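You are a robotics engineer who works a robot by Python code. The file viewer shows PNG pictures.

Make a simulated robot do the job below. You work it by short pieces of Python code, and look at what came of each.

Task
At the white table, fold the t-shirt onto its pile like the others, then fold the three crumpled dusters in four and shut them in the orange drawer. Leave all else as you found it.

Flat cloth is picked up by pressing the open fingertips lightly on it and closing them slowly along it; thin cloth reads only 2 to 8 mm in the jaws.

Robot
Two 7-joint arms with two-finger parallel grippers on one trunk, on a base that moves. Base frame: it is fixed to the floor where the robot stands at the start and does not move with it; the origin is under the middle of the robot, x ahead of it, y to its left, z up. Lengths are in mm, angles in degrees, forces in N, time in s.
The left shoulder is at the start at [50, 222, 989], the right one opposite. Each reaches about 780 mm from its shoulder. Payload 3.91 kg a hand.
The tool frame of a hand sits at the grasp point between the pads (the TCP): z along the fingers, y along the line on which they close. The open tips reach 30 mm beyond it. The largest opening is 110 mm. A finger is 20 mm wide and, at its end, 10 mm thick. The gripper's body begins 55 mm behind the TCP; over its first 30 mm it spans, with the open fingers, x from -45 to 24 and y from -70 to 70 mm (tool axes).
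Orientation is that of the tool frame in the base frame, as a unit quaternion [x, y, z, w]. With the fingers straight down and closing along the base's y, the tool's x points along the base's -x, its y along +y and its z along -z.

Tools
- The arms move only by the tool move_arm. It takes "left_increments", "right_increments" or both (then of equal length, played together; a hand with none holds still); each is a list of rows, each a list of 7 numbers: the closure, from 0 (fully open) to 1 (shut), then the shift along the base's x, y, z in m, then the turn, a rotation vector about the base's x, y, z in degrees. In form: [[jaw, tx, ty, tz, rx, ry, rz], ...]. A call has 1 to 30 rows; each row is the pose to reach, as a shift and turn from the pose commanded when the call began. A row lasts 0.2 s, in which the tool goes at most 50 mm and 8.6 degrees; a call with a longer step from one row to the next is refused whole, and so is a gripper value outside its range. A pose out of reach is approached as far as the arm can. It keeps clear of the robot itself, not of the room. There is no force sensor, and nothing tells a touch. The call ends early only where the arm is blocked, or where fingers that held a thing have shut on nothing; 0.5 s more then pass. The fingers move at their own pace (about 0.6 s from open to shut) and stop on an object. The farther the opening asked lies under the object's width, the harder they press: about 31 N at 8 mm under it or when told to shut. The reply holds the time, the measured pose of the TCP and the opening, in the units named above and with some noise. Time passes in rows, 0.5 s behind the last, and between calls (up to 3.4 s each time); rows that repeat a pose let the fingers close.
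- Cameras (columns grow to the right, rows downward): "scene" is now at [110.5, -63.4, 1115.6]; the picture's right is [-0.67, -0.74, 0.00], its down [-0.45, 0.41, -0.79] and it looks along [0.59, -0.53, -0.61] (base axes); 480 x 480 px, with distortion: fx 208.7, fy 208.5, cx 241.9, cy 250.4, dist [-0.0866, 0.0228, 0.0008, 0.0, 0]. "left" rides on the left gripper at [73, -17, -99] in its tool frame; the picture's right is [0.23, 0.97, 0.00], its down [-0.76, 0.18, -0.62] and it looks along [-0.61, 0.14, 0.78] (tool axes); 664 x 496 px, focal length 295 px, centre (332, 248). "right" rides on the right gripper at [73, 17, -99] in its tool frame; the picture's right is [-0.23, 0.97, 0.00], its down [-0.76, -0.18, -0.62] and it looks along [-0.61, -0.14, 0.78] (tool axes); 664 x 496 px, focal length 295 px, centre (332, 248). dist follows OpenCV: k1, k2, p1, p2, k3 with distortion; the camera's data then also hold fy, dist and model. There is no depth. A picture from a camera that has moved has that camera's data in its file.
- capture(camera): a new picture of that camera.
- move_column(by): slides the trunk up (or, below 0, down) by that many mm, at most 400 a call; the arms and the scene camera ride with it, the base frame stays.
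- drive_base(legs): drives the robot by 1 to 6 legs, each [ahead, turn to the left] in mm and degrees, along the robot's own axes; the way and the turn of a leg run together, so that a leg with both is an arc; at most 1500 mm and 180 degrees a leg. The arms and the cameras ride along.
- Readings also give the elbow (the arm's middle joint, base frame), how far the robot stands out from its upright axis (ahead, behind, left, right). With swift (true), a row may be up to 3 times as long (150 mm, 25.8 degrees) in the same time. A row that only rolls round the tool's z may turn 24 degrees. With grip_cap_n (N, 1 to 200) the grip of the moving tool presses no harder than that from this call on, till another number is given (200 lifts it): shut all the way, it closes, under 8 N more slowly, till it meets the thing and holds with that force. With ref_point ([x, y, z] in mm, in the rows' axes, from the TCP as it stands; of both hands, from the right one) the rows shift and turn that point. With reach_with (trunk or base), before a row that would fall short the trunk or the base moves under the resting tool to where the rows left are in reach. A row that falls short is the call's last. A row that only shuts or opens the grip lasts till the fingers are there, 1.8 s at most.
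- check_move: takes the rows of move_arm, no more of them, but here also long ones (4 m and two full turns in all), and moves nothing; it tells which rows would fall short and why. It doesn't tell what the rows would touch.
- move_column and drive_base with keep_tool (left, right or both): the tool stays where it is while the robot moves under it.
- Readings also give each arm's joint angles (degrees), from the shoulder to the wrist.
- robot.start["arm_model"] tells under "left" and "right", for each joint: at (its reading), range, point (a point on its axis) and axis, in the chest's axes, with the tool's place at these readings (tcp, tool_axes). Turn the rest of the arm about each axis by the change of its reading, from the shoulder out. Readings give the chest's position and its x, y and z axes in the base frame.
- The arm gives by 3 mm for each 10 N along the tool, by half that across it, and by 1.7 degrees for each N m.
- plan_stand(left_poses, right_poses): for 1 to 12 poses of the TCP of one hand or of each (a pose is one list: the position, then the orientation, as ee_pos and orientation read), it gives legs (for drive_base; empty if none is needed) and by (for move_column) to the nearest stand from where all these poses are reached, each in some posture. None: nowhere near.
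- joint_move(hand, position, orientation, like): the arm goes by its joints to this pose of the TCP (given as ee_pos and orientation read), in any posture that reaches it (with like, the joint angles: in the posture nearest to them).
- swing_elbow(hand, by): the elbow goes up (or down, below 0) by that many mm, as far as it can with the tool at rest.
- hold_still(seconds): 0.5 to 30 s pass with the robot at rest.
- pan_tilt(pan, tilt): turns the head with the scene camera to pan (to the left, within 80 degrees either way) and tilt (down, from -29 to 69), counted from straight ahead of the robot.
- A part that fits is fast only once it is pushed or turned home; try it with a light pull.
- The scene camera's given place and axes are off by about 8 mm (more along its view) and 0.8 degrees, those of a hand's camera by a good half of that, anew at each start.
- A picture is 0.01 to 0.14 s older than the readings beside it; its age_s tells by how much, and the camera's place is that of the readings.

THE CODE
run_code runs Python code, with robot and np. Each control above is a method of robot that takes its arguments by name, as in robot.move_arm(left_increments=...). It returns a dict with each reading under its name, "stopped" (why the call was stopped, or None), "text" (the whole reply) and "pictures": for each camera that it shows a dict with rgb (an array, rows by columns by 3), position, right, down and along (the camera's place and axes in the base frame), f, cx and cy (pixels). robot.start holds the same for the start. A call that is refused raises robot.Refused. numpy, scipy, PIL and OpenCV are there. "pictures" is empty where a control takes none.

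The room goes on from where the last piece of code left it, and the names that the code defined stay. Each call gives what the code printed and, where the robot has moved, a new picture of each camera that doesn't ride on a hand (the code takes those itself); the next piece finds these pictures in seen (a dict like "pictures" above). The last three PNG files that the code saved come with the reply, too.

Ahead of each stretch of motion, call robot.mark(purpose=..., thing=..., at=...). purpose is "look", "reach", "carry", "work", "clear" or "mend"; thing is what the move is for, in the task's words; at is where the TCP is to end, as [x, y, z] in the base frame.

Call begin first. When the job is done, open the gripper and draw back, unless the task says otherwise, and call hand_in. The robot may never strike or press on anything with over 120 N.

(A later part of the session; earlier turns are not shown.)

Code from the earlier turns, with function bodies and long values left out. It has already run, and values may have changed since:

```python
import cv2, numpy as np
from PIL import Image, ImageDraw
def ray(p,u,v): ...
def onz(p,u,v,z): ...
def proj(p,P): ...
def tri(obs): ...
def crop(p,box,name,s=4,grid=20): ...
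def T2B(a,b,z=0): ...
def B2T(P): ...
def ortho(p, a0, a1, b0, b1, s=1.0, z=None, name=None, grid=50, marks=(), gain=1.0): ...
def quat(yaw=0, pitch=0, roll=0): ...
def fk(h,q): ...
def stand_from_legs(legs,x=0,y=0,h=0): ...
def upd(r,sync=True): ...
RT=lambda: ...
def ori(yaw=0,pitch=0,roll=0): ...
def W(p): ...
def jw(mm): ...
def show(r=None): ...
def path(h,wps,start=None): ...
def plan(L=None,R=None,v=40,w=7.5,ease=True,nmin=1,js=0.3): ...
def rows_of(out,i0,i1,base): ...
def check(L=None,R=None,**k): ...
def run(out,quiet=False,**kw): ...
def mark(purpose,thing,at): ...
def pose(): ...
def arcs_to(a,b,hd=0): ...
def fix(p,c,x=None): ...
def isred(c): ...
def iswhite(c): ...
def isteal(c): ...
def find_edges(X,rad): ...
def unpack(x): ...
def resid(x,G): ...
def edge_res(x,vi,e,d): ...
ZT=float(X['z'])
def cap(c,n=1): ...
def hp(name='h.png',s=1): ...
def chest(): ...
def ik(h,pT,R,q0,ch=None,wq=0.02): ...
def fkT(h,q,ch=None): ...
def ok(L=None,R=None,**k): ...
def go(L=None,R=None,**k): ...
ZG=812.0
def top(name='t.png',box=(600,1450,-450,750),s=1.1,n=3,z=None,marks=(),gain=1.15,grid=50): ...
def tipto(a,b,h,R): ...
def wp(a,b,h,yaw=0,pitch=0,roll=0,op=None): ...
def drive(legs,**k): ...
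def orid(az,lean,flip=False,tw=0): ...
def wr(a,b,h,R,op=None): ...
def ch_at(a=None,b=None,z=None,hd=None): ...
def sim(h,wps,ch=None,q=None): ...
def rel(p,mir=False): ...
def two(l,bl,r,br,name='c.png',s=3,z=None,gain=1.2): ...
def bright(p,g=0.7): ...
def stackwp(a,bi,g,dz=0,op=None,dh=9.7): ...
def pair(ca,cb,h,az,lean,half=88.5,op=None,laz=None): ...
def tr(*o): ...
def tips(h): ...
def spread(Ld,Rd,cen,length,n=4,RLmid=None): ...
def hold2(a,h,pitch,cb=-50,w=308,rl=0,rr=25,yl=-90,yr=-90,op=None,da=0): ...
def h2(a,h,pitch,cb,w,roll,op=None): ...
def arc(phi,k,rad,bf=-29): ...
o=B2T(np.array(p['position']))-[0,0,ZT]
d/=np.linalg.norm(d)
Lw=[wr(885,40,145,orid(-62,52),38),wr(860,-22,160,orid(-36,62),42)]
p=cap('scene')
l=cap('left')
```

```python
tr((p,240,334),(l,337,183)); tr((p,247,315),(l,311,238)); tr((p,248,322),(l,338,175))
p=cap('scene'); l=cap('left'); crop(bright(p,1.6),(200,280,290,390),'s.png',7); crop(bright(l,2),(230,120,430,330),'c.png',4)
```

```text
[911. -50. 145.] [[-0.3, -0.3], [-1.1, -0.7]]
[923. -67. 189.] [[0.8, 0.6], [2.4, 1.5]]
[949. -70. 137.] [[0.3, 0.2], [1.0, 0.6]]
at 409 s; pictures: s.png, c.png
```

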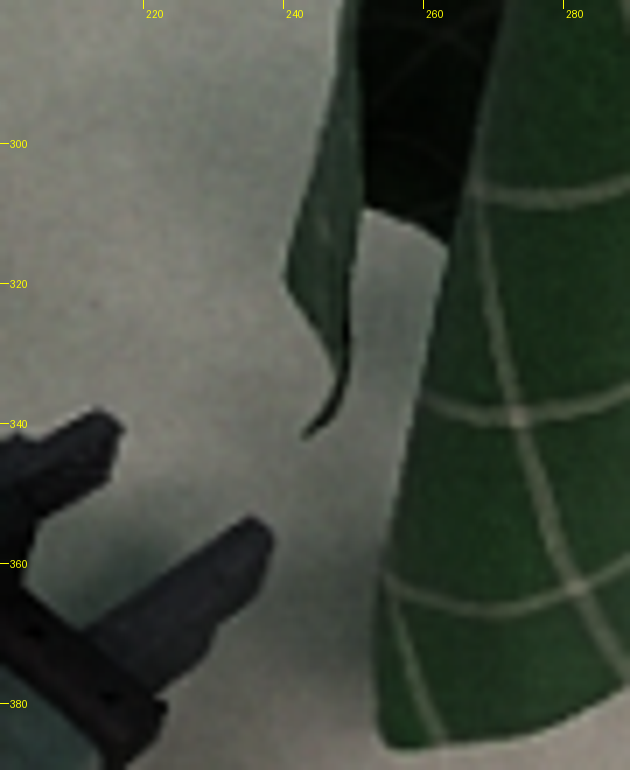

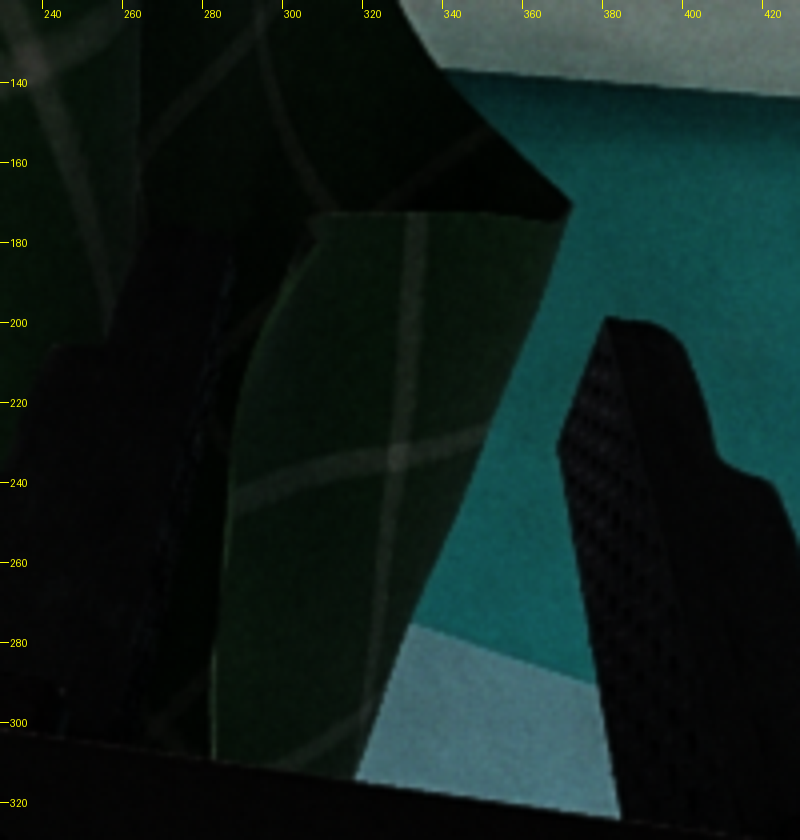

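```python
go(L=[wr(892,-47,158,orid(-32,66),40),wr(925,-67,146,orid(-30,68),40)],v=22,quiet=True)
go(L=[wr(925,-67,146,orid(-30,68),0)],js=0.15,ease=False)
p=cap('scene'); l=cap('left'); crop(bright(p,1.6),(180,270,320,400),'s.png',6); crop(bright(l,2.2),(200,90,460,330),'c.png',3.5)
```

```text
left T [901.7 -53.4 938.7] err [ 0.8 -0.3 -0.5] z [ 0.8  -0.46 -0.38] y [0.5  0.86 0.01] w 2.0 q [33, 33, -72, 126, -13, -60, 60] elb [687. 313. 969.]
right T [ 930.  -139.5 1245.9] err [ 0.5 -0.  -0. ] z [-0.48  0.49 -0.73] y [-0.87 -0.17  0.45] w 2.0 q [104, 25, -72, 63, 138, -111, -32] elb [ 812. -385. 1256.]
chest [ 492.1  -56.6 1183. ] hd 0.2 t 412.3 stopped None
at 413 s; pictures: scene, s.png, c.png
```

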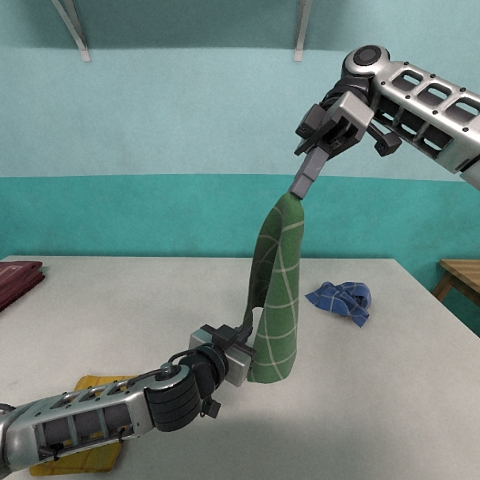

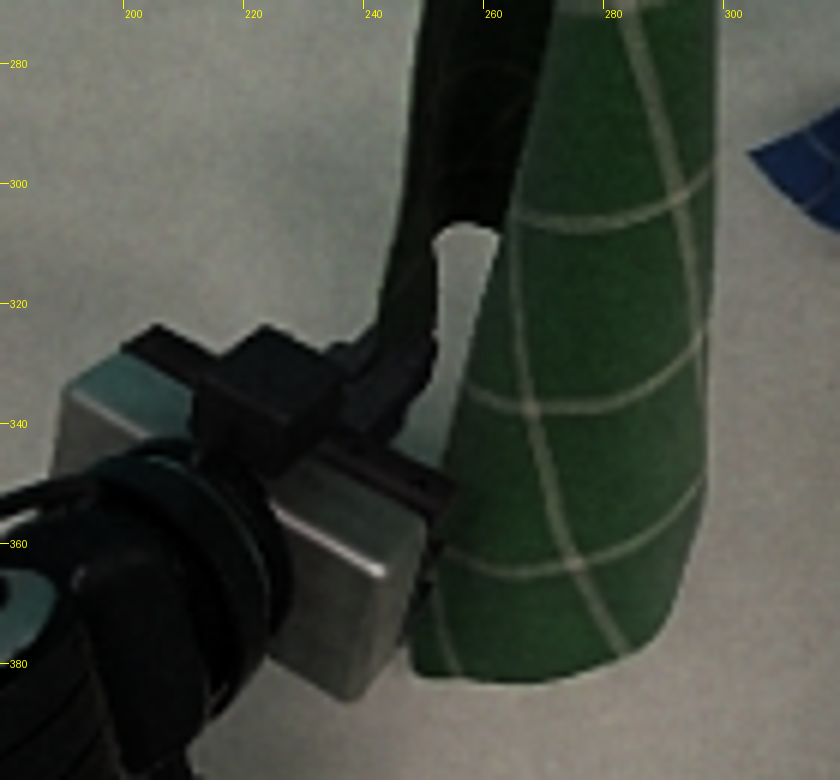

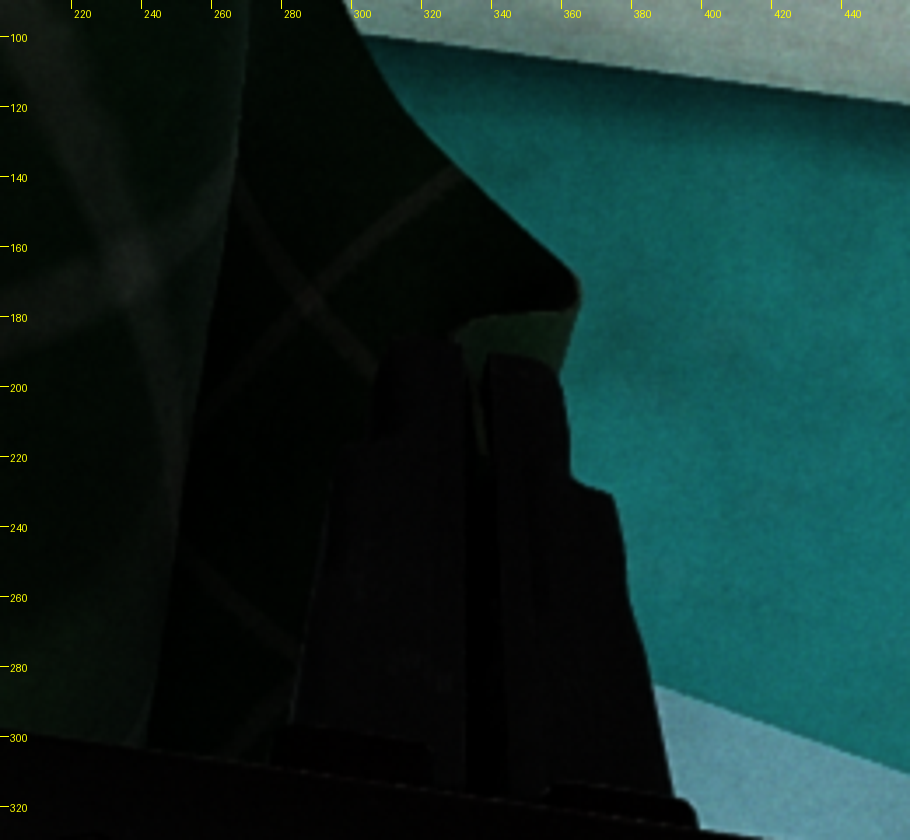

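```python
L_,R_=spread(ori(-90,45,0),ori(90,42,25),(1060,-29,385),292)
sim('left',L_); sim('right',R_)
mark('work','green duster',[1060,-29,ZG+385])
go(L_,R_,v=36)
p=cap('scene'); crop(bright(p,1.5),(130,130,350,360),'s.png',4.5)
l,r=hp()
```

```text
left [936.   7. 990.] [ 51  44 -71 131  15 -64  40] err 0.0 elb [ 721.  360. 1045.] wr [ 792.   83. 1087.]
left [ 971.   56. 1050.] [ 67  49 -68 127  40 -70  15] err 0.0 elb [ 738.  378. 1109.] wr [ 833.  111. 1168.]
left [1005.   93. 1117.] [ 81  47 -67 117  54 -80 -10] err 0.0 elb [ 756.  372. 1159.] wr [ 870.  122. 1247.]
left [1039.  117. 1188.] [ 94  41 -68 104  60 -90 -33] err 0.0 elb [ 776.  349. 1208.] wr [ 904.  117. 1322.]
right [ 957. -168. 1248.] [ 107   30  -73   68  127 -106  -41] err 0.0 elb [ 797. -411. 1266.] wr [ 998. -261. 1409.]
right [ 985. -186. 1238.] [107  37 -73  78 115 -95 -46] err 0.0 elb [ 781. -441. 1260.] wr [ 971. -277. 1404.]
right [1013. -193. 1217.] [104  43 -73  89 102 -80 -47] err 0.0 elb [ 766. -467. 1243.] wr [ 945. -280. 1372.]
right [1042. -188. 1187.] [ 98  47 -75 100  82 -64 -43] err 0.0 elb [ 758. -482. 1219.] wr [ 927. -268. 1315.]
left T [1039.5  117.  1187.3] err [ 0.7  0.  -0.9] z [ 0.71  0.   -0.7 ] y [ 0.7  -0.    0.71] w 2.0 q [96, 42, -71, 104, 60, -88, -32] elb [ 773.  351. 1216.]
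right T [1041.9 -187.6 1186.9] err [ 0.1  0.1 -0.3] z [ 0.61  0.43 -0.67] y [-0.74  0.   -0.67] w 2.0 q [99, 47, -77, 101, 83, -63, -43] elb [ 756. -483. 1221.]
chest [ 492.1  -56.6 1184.5] hd 0.2 t 416.1 stopped None
at 417 s; pictures: scene, s.png, h.png
```

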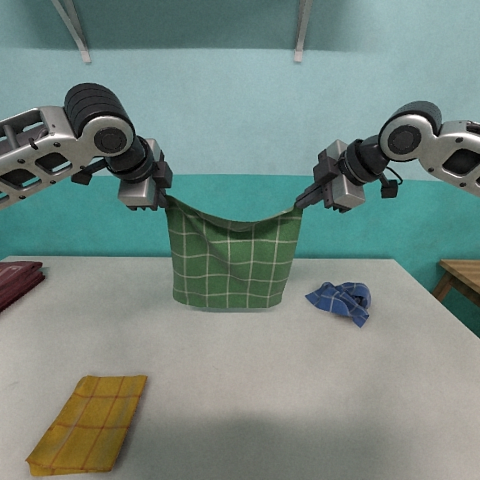

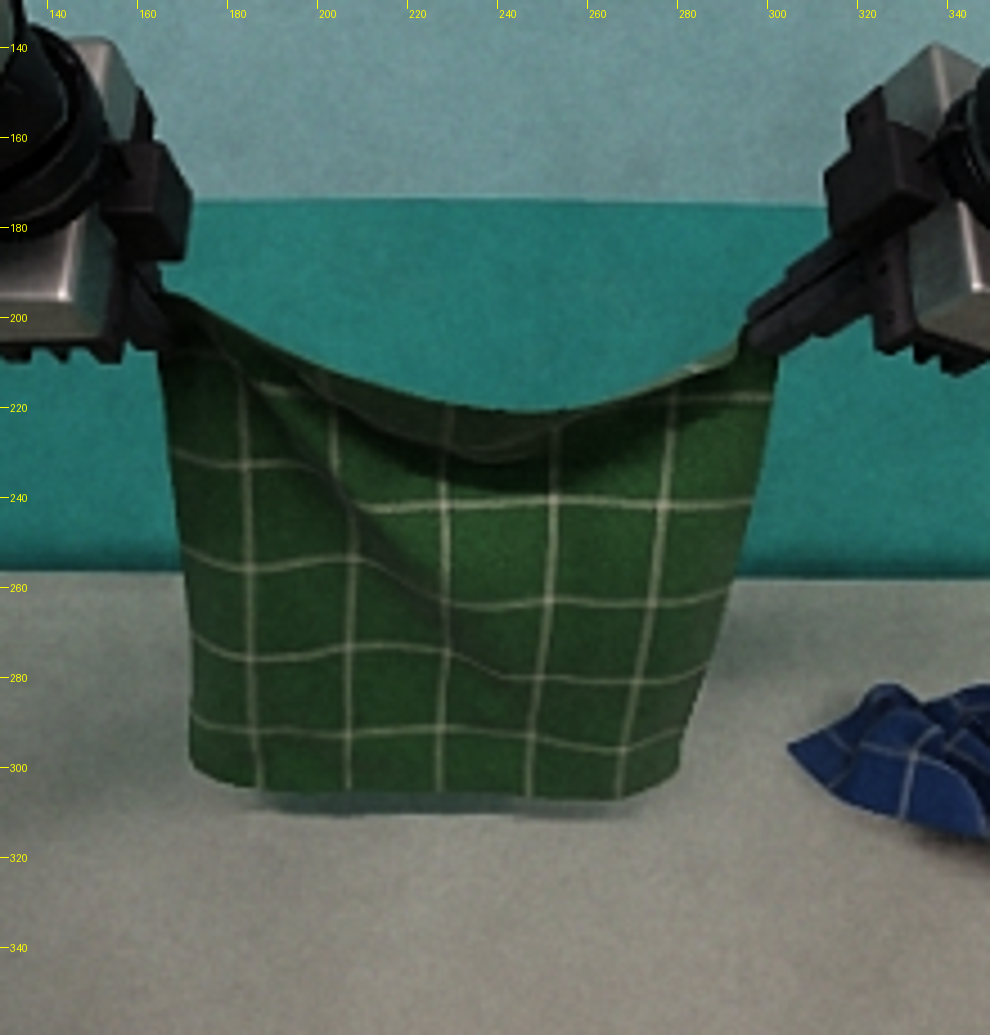

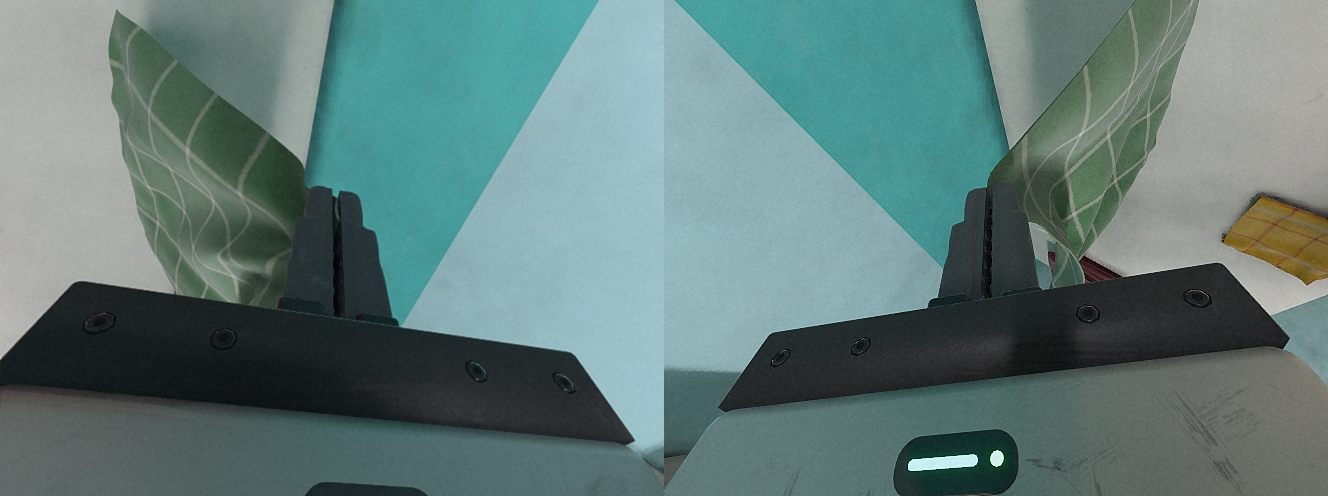

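```python
def hg(a,h,pitch,cb=-29,w=308,rl=-12,rr=25,yr=90,op=None,da=0): return hold2(a,h,pitch,cb=cb,w=w,rl=rl,rr=rr,yr=yr,op=op,da=da)
W_=[hg(1015,345,45,rl=-4),hg(962,300,40,rl=-8),hg(882,250,26),hg(832,195,11),hg(805,138,2)]
mark('work','green duster',[805,-29,ZG+138])
go(L=[x[0] for x in W_],R=[x[1] for x in W_],v=30)
upd(robot.pan_tilt(pan=0,tilt=45))
p=top(box=(760,1100,-260,200),s=2.4,n=3,gain=1.4,grid=20)
l,r=hp()
```

```text
left T [804.1 130.7 949. ] err [ 0.2 -0.5 -0.3] z [ 0.04 -0.21 -0.98] y [ 1.   -0.    0.04] w 2.0 q [71, 66, -81, 135, 81, -78, -22] elb [ 672.  430. 1142.]
right T [ 804.4 -195.2  947.4] err [0.3 0.5 0.2] z [ 0.03  0.43 -0.9 ] y [-1.   -0.   -0.04] w 2.0 q [77, 65, -92, 134, 84, -60, -23] elb [ 683. -540. 1152.]
chest [ 492.   -56.7 1183.4] hd 0.2 t 420.7 stopped None
at 422 s; pictures: scene, t.png, h.png
```

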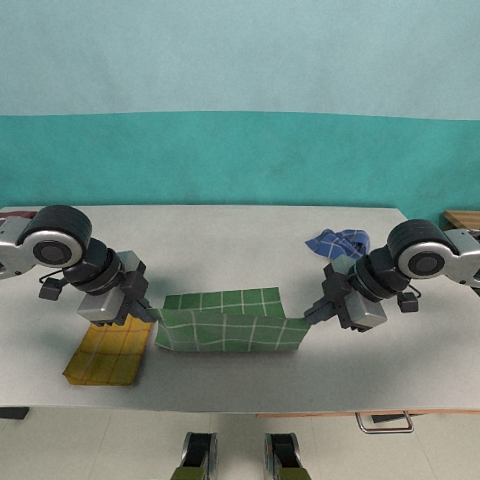

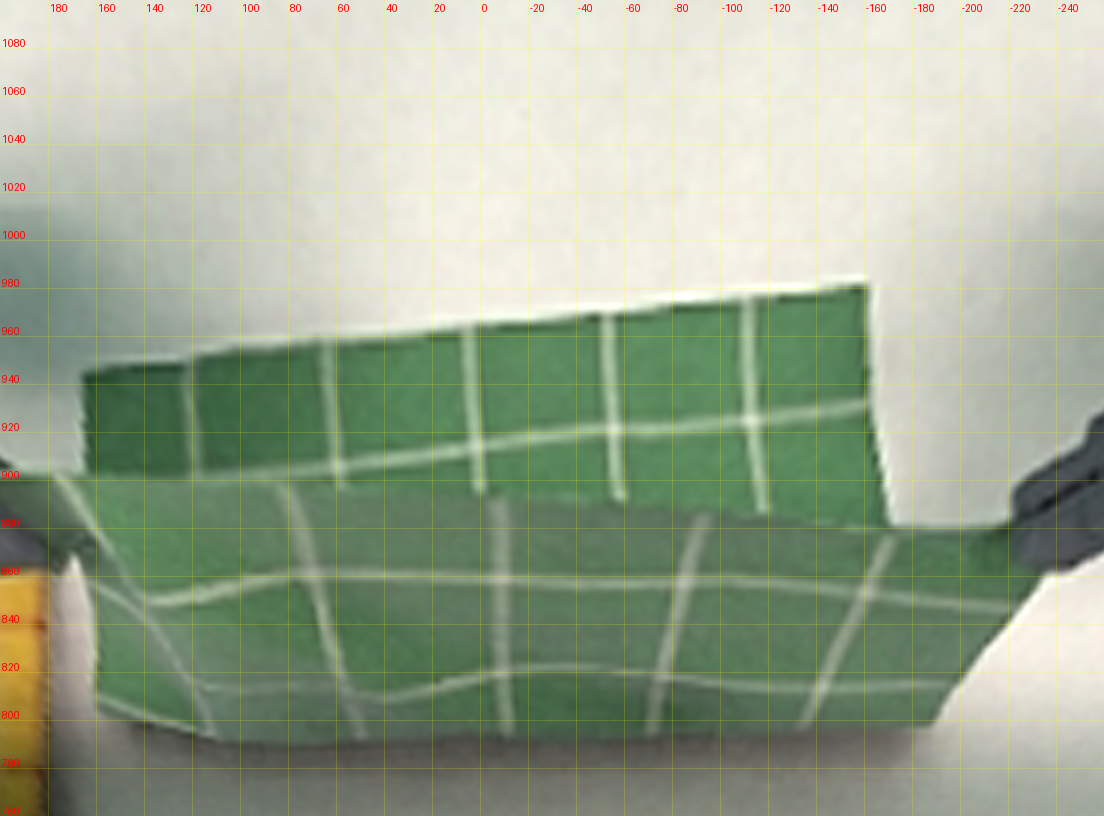

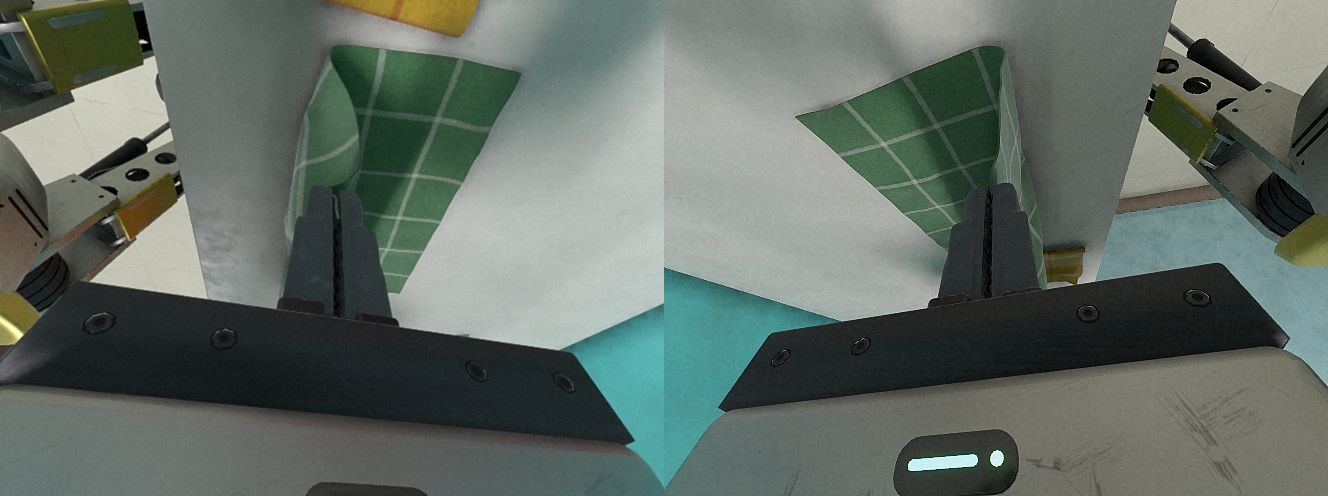

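```python
l=cap('left',2); r=cap('right',2)
for uv,z in [((521,72),0),((400,292),0),((384,48),0),((331,52),10),((462,60),0)]: print('L',uv,B2T(onz(l,*uv,ZT+z)).round())
for uv,z in [((796-664,116),0),((845-664,102),0),((905-664,76),0),((1003-664,50),10),((965-664,53),0)]: print('R',uv,B2T(onz(r,*uv,ZT+z)).round())
```

```text
L (521, 72) [943. 166. 782.]
L (400, 292) [ 981. -156.  782.]
L (384, 48) [836. 158. 782.]
L (331, 52) [799. 150. 792.]
L (462, 60) [895. 164. 782.]
R (132, 116) [ 978. -163.  782.]
R (181, 102) [ 929. -164.  782.]
R (241, 76) [ 871. -173.  782.]
R (339, 50) [ 792. -180.  792.]
R (301, 53) [ 820. -179.  782.]
at 422 s; pictures: none, as the robot has not moved
```

```python
n_=np.array([0.994,0.111]); FL=np.array([780,136.5]); FR=np.array([815,-169.5])
def fo(sl,hl,sr,hr,pitch,op=None,rl=-10,rr=22):
    a=FL+n_*sl; b=FR+n_*sr
    return wr(a[0],a[1],hl,ori(-84,pitch,rl),op),wr(b[0],b[1],hr,ori(96,pitch,rr),op)
W_=[fo(-14,126,-8,138,-8),fo(15,120,15,130,-10),fo(62,82,64,90,-12),fo(108,44,112,47,-14),fo(128,28,133,29,-15)]
mark('work','green duster',[945,0,ZG+13])
go(L=[x[0] for x in W_],R=[x[1] for x in W_],v=26)
l=cap('left',2); r=cap('right',2)
two(l,(750,1000,60,220),r,(770,1020,-240,-80),s=3.6,z=ZT+3,gain=1.4)
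```

```text
left T [915.3 155.8 837.8] err [ 0.5 -0.1 -0.7] z [-0.26 -0.17 -0.95] y [ 0.96  0.1  -0.28] w 2.0 q [65, 45, -84, 86, 90, -82, -44] elb [ 745.  362. 1090.]
right T [ 954.2 -166.5  837.7] err [-0.2 -0.5 -0.2] z [-0.24  0.37 -0.9 ] y [-0.97 -0.09  0.22] w 2.0 q [71, 32, -93, 74, 105, -69, -57] elb [ 791. -418. 1096.]
chest [ 491.9  -56.5 1184. ] hd 0.2 t 424.4 stopped None
at 425 s; pictures: scene, a.png, b.png, c.png
```

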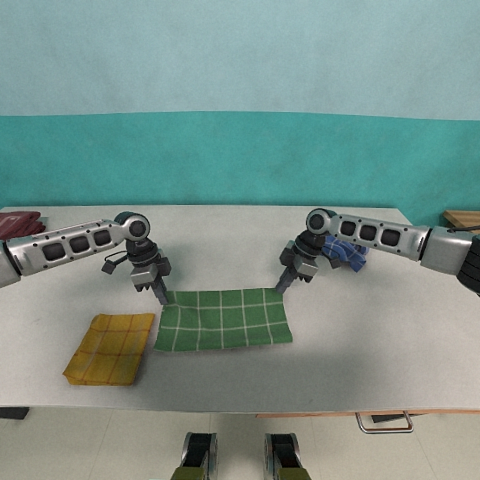

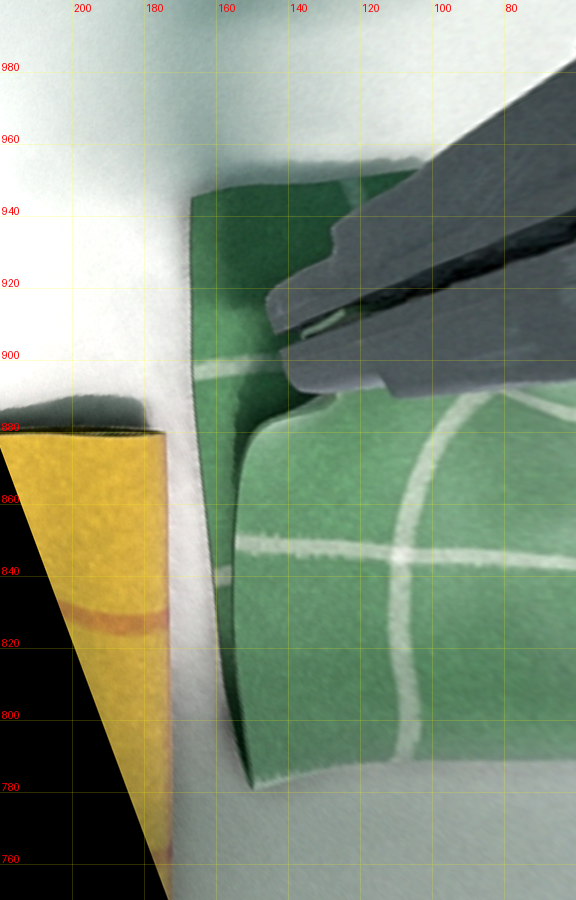

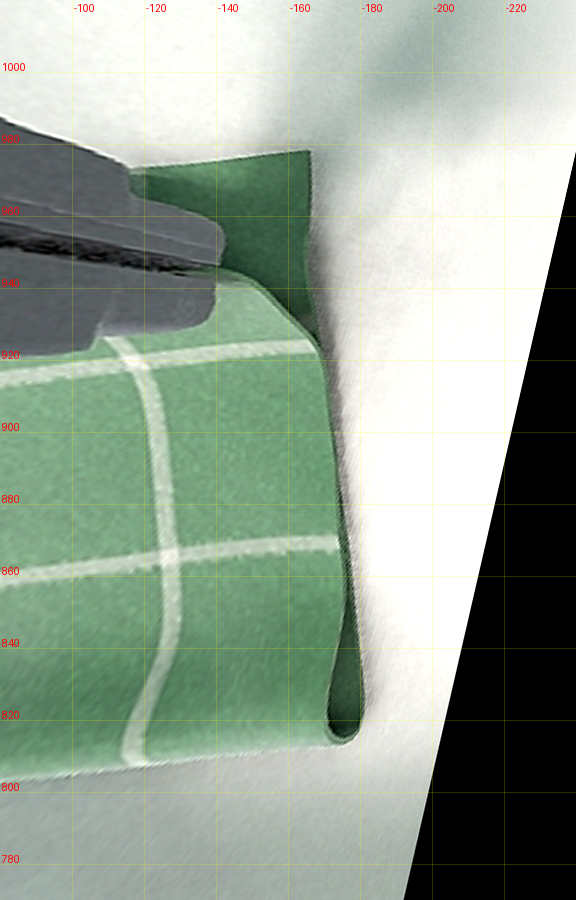

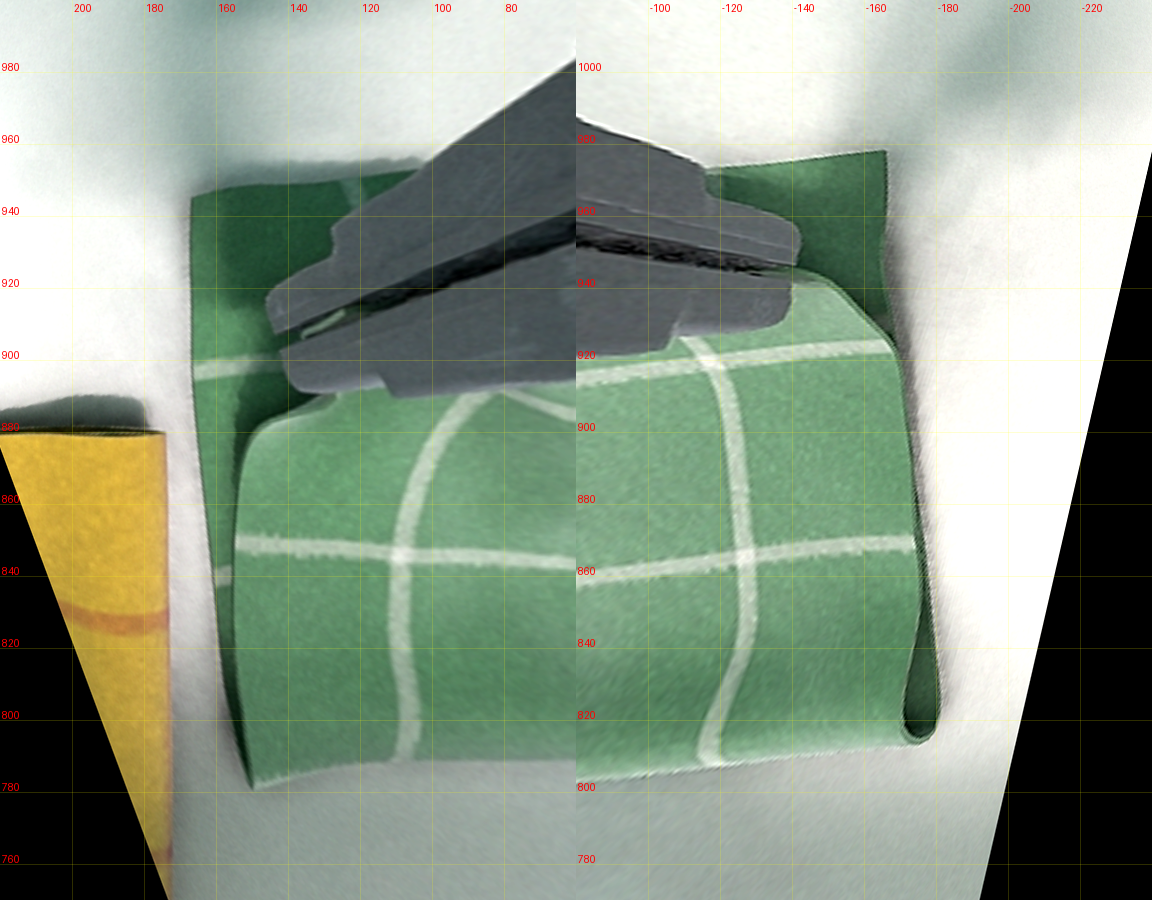

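```python
FL=FL+[0,4]
W_=[fo(150,10,149,10,-15)]
go(L=[x[0] for x in W_],R=[x[1] for x in W_],v=14,ease=False,quiet=True)
mark('clear','green duster',[960,0,ZG+60])
W_=[fo(163,14,162,14,-10,30),fo(178,20,177,20,-6,34,rl=-8,rr=18),fo(180,55,176,55,-2,36,rl=-4,rr=12)]
go(L=[x[0] for x in W_],R=[x[1] for x in W_],v=[14,14,25],js=0.16)
```

```text
left T [959.7 162.7 866.6] err [-0.3  0.1 -0.3] z [-0.04 -0.07 -1.  ] y [ 0.99  0.1  -0.04] w 35.1 q [70, 45, -86, 90, 80, -79, -40] elb [ 753.  363. 1109.]
right T [ 991.4 -156.6  866.8] err [ 0.4 -0.4  0.5] z [-0.03  0.2  -0.98] y [-0.99 -0.1   0.01] w 35.9 q [79, 28, -98, 78, 92, -68, -47] elb [ 809. -400. 1128.]
chest [ 492.1  -56.6 1183.6] hd 0.2 t 427.4 stopped None
at 427 s; pictures: scene
```

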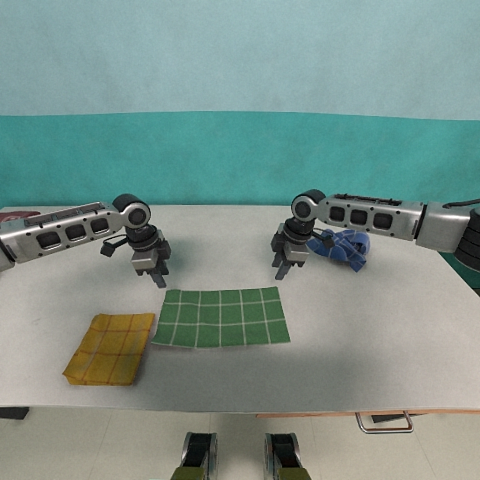

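```python
l=cap('left',2); r=cap('right',2)
two(l,(750,1000,60,220),r,(770,1020,-240,-80),s=3.6,z=ZT+2,gain=1.4)
p=top(box=(740,1040,-240,220),s=2.5,n=3,gain=1.4,grid=20)
```

```text
at 427 s; pictures: b.png, c.png, t.png
```

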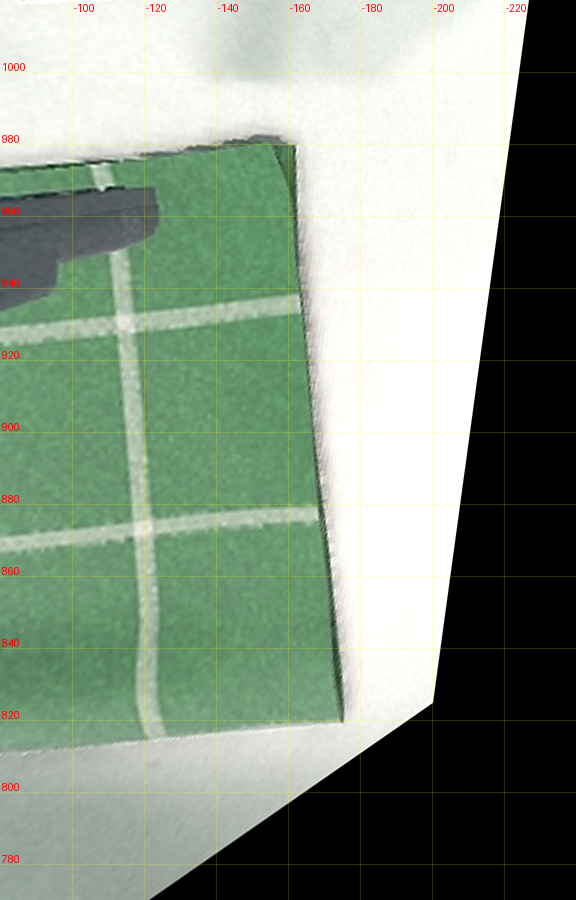

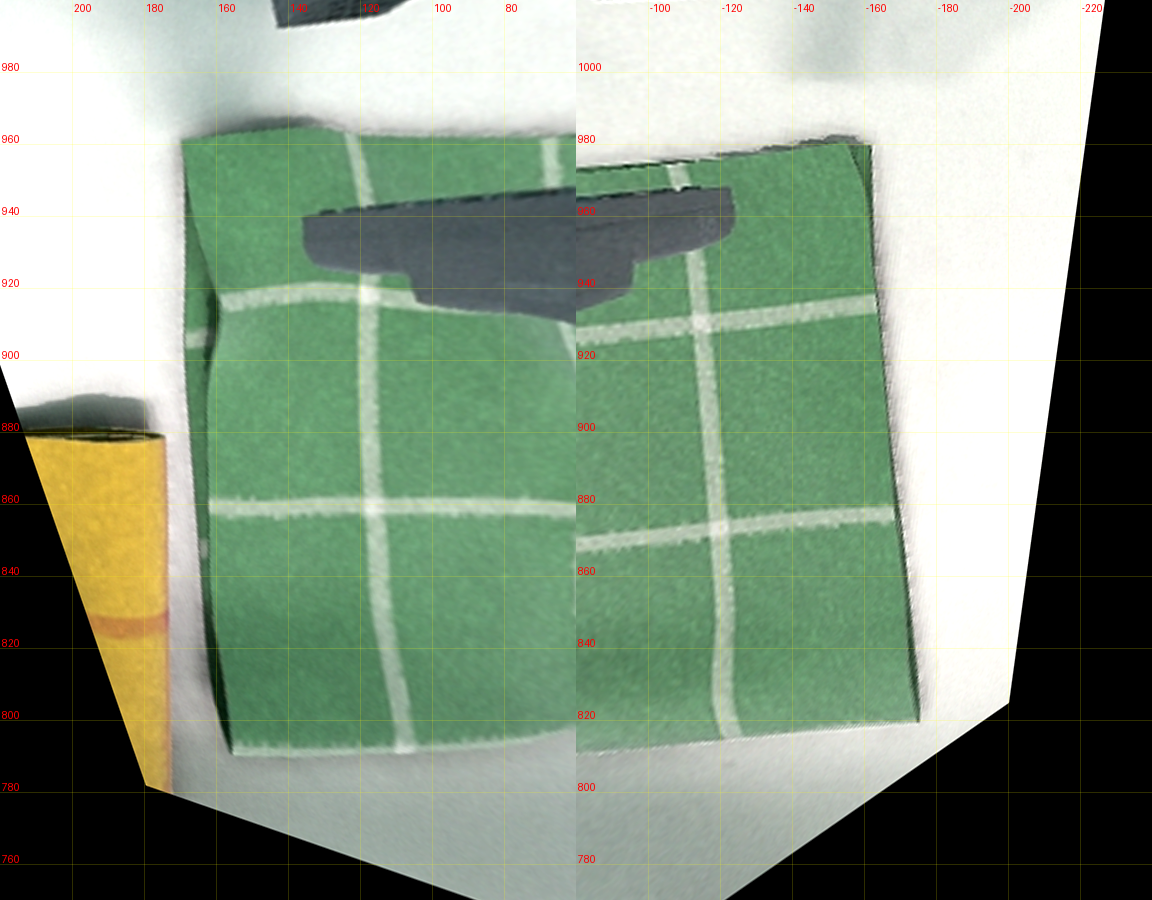

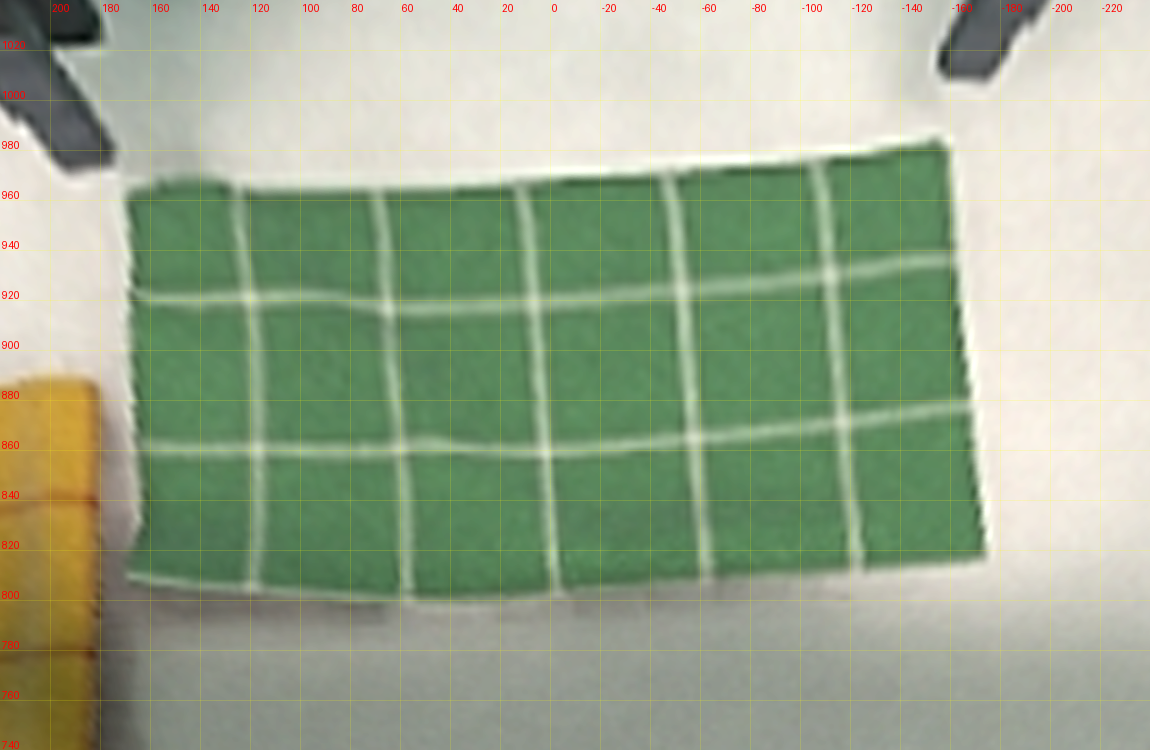

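```python
for op,ro,pi in [(34,-2,2),(38,0,2),(40,0,6),(46,0,2)]:
    Rw=[wp(900,-60,80,55,0,4),wp(820,90,55,12,pi,2),wp(811,163.5-op/2,25,4,pi,ro),wp(811,163.5-op/2,-3,4,pi,ro)]
    Lw=[wp(960,165,70,-125,0,-2),wp(950,155,55,-165,0,-2),wp(943,146,28,-178,0,-2),wp(943,146,-5,-178,0,-2)]
    try: ok(Lw,Rw); print(op,'ok')
    except Exception as e: print(op,str(e)[:400])
sim('left',Lw+[wp(968,-115,10,-174,2,15)]); sim('right',Rw)
```

```text
34 CHECK: right hand would fall short: row 14, 15 (row 14: joint 2 at its end (1 is at the shoulder); short by 15.0 mm and 2.0 degrees; no clear posture reaches the last pose from here; it does with the tool turned by [13.0, 7.0, 0.0] degrees about the base axes; with reach_with the robot looks for a place from which the rows are in reach)
38 CHECK: right hand would fall short: row 14, 15 (row 14: the arm would meet the robot's body; short by 5.0 mm and 1.0 degrees; the last pose is in reach with the trunk moved by -50.0 mm; with reach_with the robot looks for a place from which the rows are in reach)
40 CHECK: right hand would fall short: row 15 (row 15: the arm would meet the robot's body; short by 20.0 mm and 0.0 degrees; the last pose is in reach with the trunk moved by -50.0 mm; with reach_with the robot looks for a place from which the rows are in reach)
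46 CHECK: right hand would fall short: row 15 (row 15: the arm would meet the robot's body; short by 14.0 mm and 0.0 degrees; the last pose is in reach with the trunk moved by -50.0 mm; with reach_with the robot looks for a place from which the rows are in reach)
left [960. 166. 882.] [ 73  46 -88  93  79 -79 -78] err 0.0 elb [ 752.  367. 1121.] wr [ 960.  173. 1072.]
left [950. 156. 867.] [  73   46  -91   94   79  -77 -115] err 0.0 elb [ 754.  365. 1119.] wr [ 950.  163. 1057.]
left [943. 147. 840.] [  71   44  -93   94   76  -73 -127] err 0.0 elb [ 756.  359. 1109.] wr [ 943.  154. 1030.]
left [943. 147. 807.] [  68   42  -94   90   74  -70 -128] err 0.0 elb [ 757.  352. 1095.] wr [943. 154. 997.]
left [ 967. -123.  821.] [  70  -18  -99   38   70  -86 -113] err 0.0 elb [ 800.   54. 1087.] wr [ 961. -172. 1004.]
right [900. -62. 892.] [ 82  18 -99  95  81 -75  24] err 0.0 elb [ 829. -349. 1138.] wr [ 900.  -75. 1081.]
right [819.  89. 867.] [ 74 -11 -99  82  73 -81  84] err 0.0 elb [ 819. -203. 1100.] wr [ 812.   82. 1057.]
right [810. 140. 837.] [ 67 -23 -99  64  69 -81  87] err 0.0 elb [ 786. -143. 1077.] wr [ 803.  141. 1027.]
right [810. 140. 809.] [ 57 -23 -92  60  56 -84  82] err 0.2 elb [ 765. -143. 1037.] wr [803. 140. 999.]
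at 427 s; pictures: scene
```

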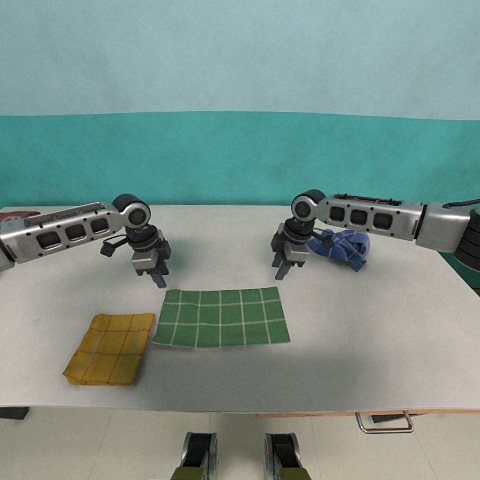

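```python
mark('reach','green duster',[877,145,ZG+30])
Rw=[wp(900,-60,90,55,0,4,36),wp(822,85,108,14,1,2,38),wp(811,143,112,4,1,0,38)]
Lw=[wp(960,165,85,-125,0,-2,42),wp(950,155,105,-165,0,-2,50),wp(943,146,110,-178,0,-2,52)]
go(Lw,Rw,v=42,w=8.3,quiet=True)
upd(robot.move_column(by=-80)); show()
l=cap('left',2); r=cap('right',2)
two(l,(880,1000,90,210),r,(760,880,90,210),s=5,z=ZT+2,gain=1.4)
tr((r,*proj(r,W([800,160,ZT+20]))[0]),(l,*proj(l,W([800,160,ZT+20]))[0])); crop(bright(r,1.3),(200,60,480,320),'d.png',3)
```

```text
left T [943.4 147.4 842.5] err [0. 0. 0.] z [-0.   -0.04 -1.  ] y [ 0.04 -1.    0.04] w 53.0 q [78, 47, -88, 99, 82, -83, -125] elb [ 754.  370. 1062.]
right T [810.3 142.5 845. ] err [0. 0. 0.] z [ 0.02 -0.   -1.  ] y [-0.07  1.   -0.  ] w 38.6 q [82, -23, -97, 70, 84, -84, 90] elb [ 806. -144. 1068.]
chest [ 492.   -56.6 1105. ] hd 0.2 t 432.3 stopped None
[800. 160.  20.] [[0.0, 0.0], [-0.0, -0.0]]
at 432 s; pictures: scene, b.png, c.png, d.png
```

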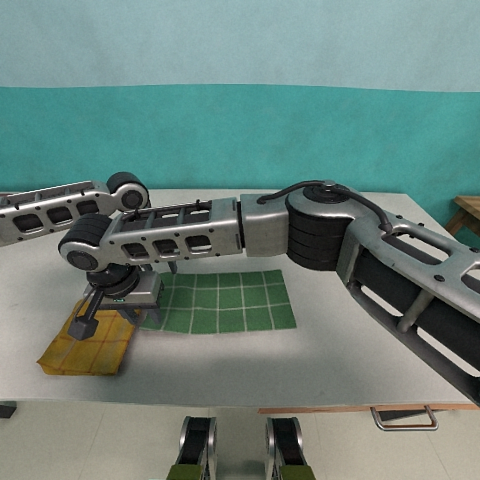

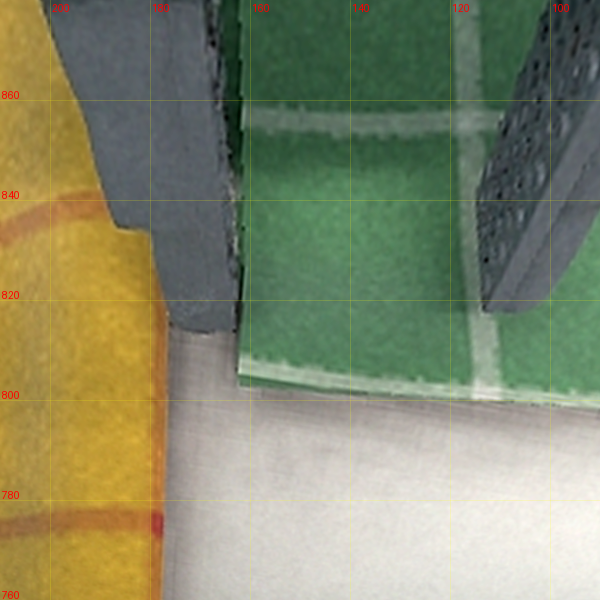

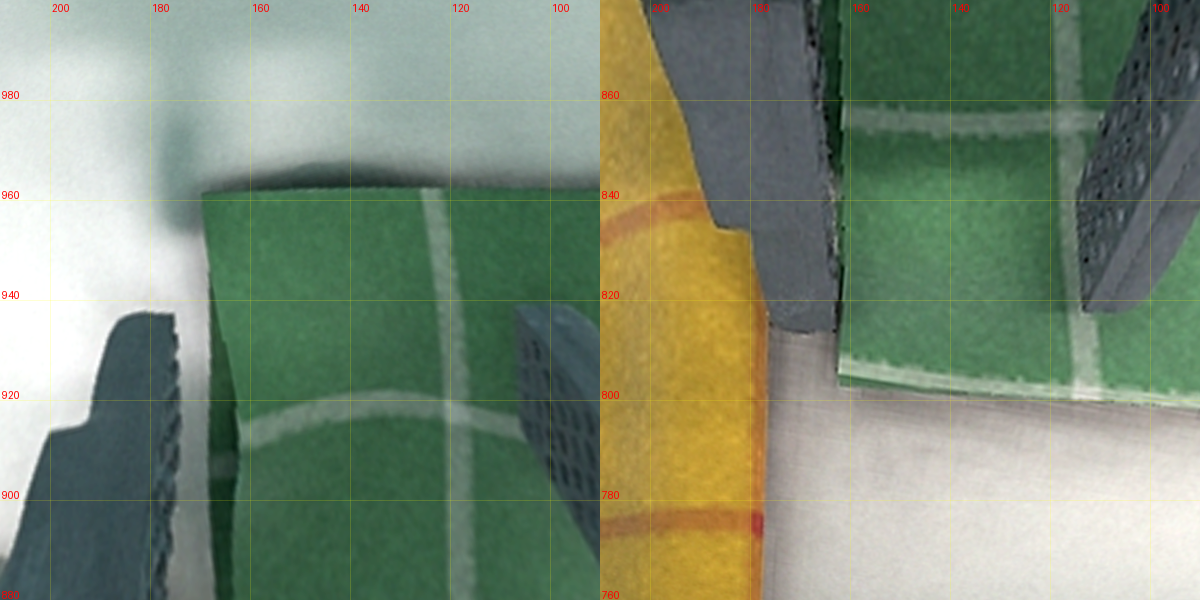

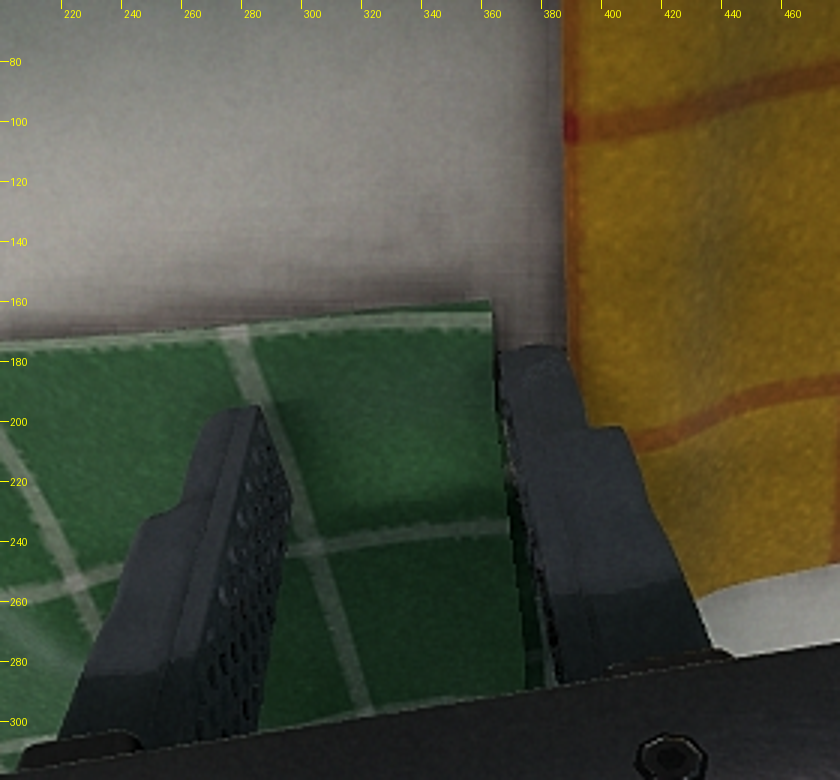

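```python
mark('reach','green duster',[875,122,ZG-5])
go(L=[wp(944,145.5,10,-178,0,-2,53),wp(944,145.5,-6,-178,0,-2,53)],R=[wp(804,142.5,14,2,1,0,44),wp(804,142.5,-3.5,2,1,-0.5,44)],v=[18,8])
go(L=[wp(944,130,-6,-178,0,-3.6,22)],R=[wp(804,130,-3.5,2,1,-3,19)],js=0.05,ease=False)
l=cap('left',2); r=cap('right',2)
im=np.hstack([bright(l,1.6)['rgb'][80:320,200:480],bright(r,1.4)['rgb'][80:320,190:470]]); Image.fromarray(im).resize((1400,600),Image.BICUBIC).save('c.png')
```

```text
left T [944.4 145.8 811.2] err [ 0.4 -0.8  5.2] z [ 0.01 -0.04 -1.  ] y [ 0.04 -1.    0.04] w 52.6 q [75, 46, -89, 98, 80, -80, -126] elb [ 755.  366. 1046.]
right T [802.9 142.8 811.1] err [-0.5  0.1  2.6] z [ 0.02 -0.01 -1.  ] y [-0.03  1.   -0.01] w 44.1 q [78, -24, -99, 68, 80, -83, 92] elb [ 800. -140. 1043.]
chest [ 490.9  -57.  1103.3] hd 0.2 t 433.6 stopped None
left T [945.  132.5 811.3] err [1.  0.7 5.4] z [ 0.01 -0.06 -1.  ] y [ 0.04 -1.    0.06] w 21.4 q [75, 45, -88, 98, 80, -79, -125] elb [ 758.  362. 1044.]
right T [803.1 133.1 810.8] err [-0.4  1.5  2.3] z [ 0.02 -0.05 -1.  ] y [-0.03  1.   -0.05] w 18.3 q [78, -23, -100, 69, 81, -85, 92] elb [ 801. -142. 1044.]
chest [ 491.1  -56.7 1103. ] hd 0.2 t 435.2 stopped None
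at 435 s; pictures: scene, c.png
```

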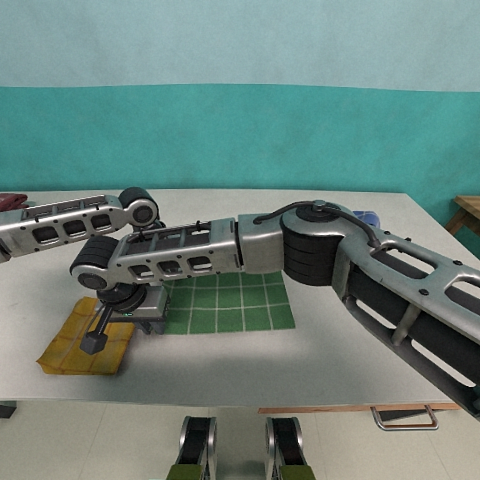

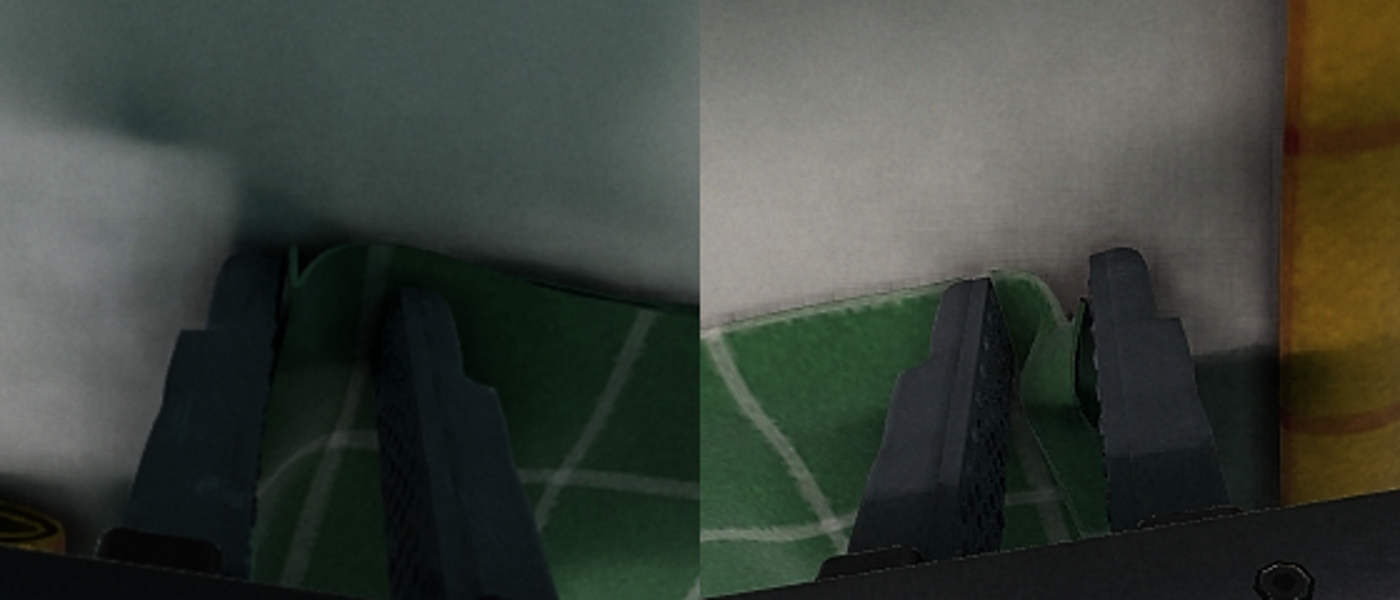

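```python
go(L=[wp(944,120,-4,-178,0,-7,0)],R=[wp(804,121,-3,2,1,-5,0)],js=0.06,ease=False,quiet=True)
mark('work','green duster',[875,85,ZG+55])
go(L=[wp(945,114,14,-178,1,-7),wp(947,80,52,-178,2,-8)],R=[wp(804,115,14,2,1,-5),wp(805,80,52,2,2,-6)],v=24,ease=False)
l=cap('left',2); r=cap('right',2)
im=np.hstack([bright(l,1.6)['rgb'][20:320,160:520],bright(r,1.4)['rgb'][20:320,140:500]]); Image.fromarray(im).resize((1440,600),Image.BICUBIC).save('c.png')
```

```text
left T [945.7  83.6 863.5] err [-0.3 -0.6 -0.2] z [ 0.03 -0.13 -0.99] y [ 0.02 -0.99  0.13] w 4.3 q [79, 41, -86, 100, 84, -81, -119] elb [ 775.  347. 1060.]
right T [803.9  83.2 863.6] err [-0.1  0.  -0.2] z [ 0.03 -0.11 -0.99] y [-0.03  0.99 -0.11] w 3.1 q [84, -15, -95, 84, 84, -93, 97] elb [ 824. -183. 1074.]
chest [ 492.2  -56.3 1104.1] hd 0.2 t 437.6 stopped None
at 438 s; pictures: scene, c.png
```

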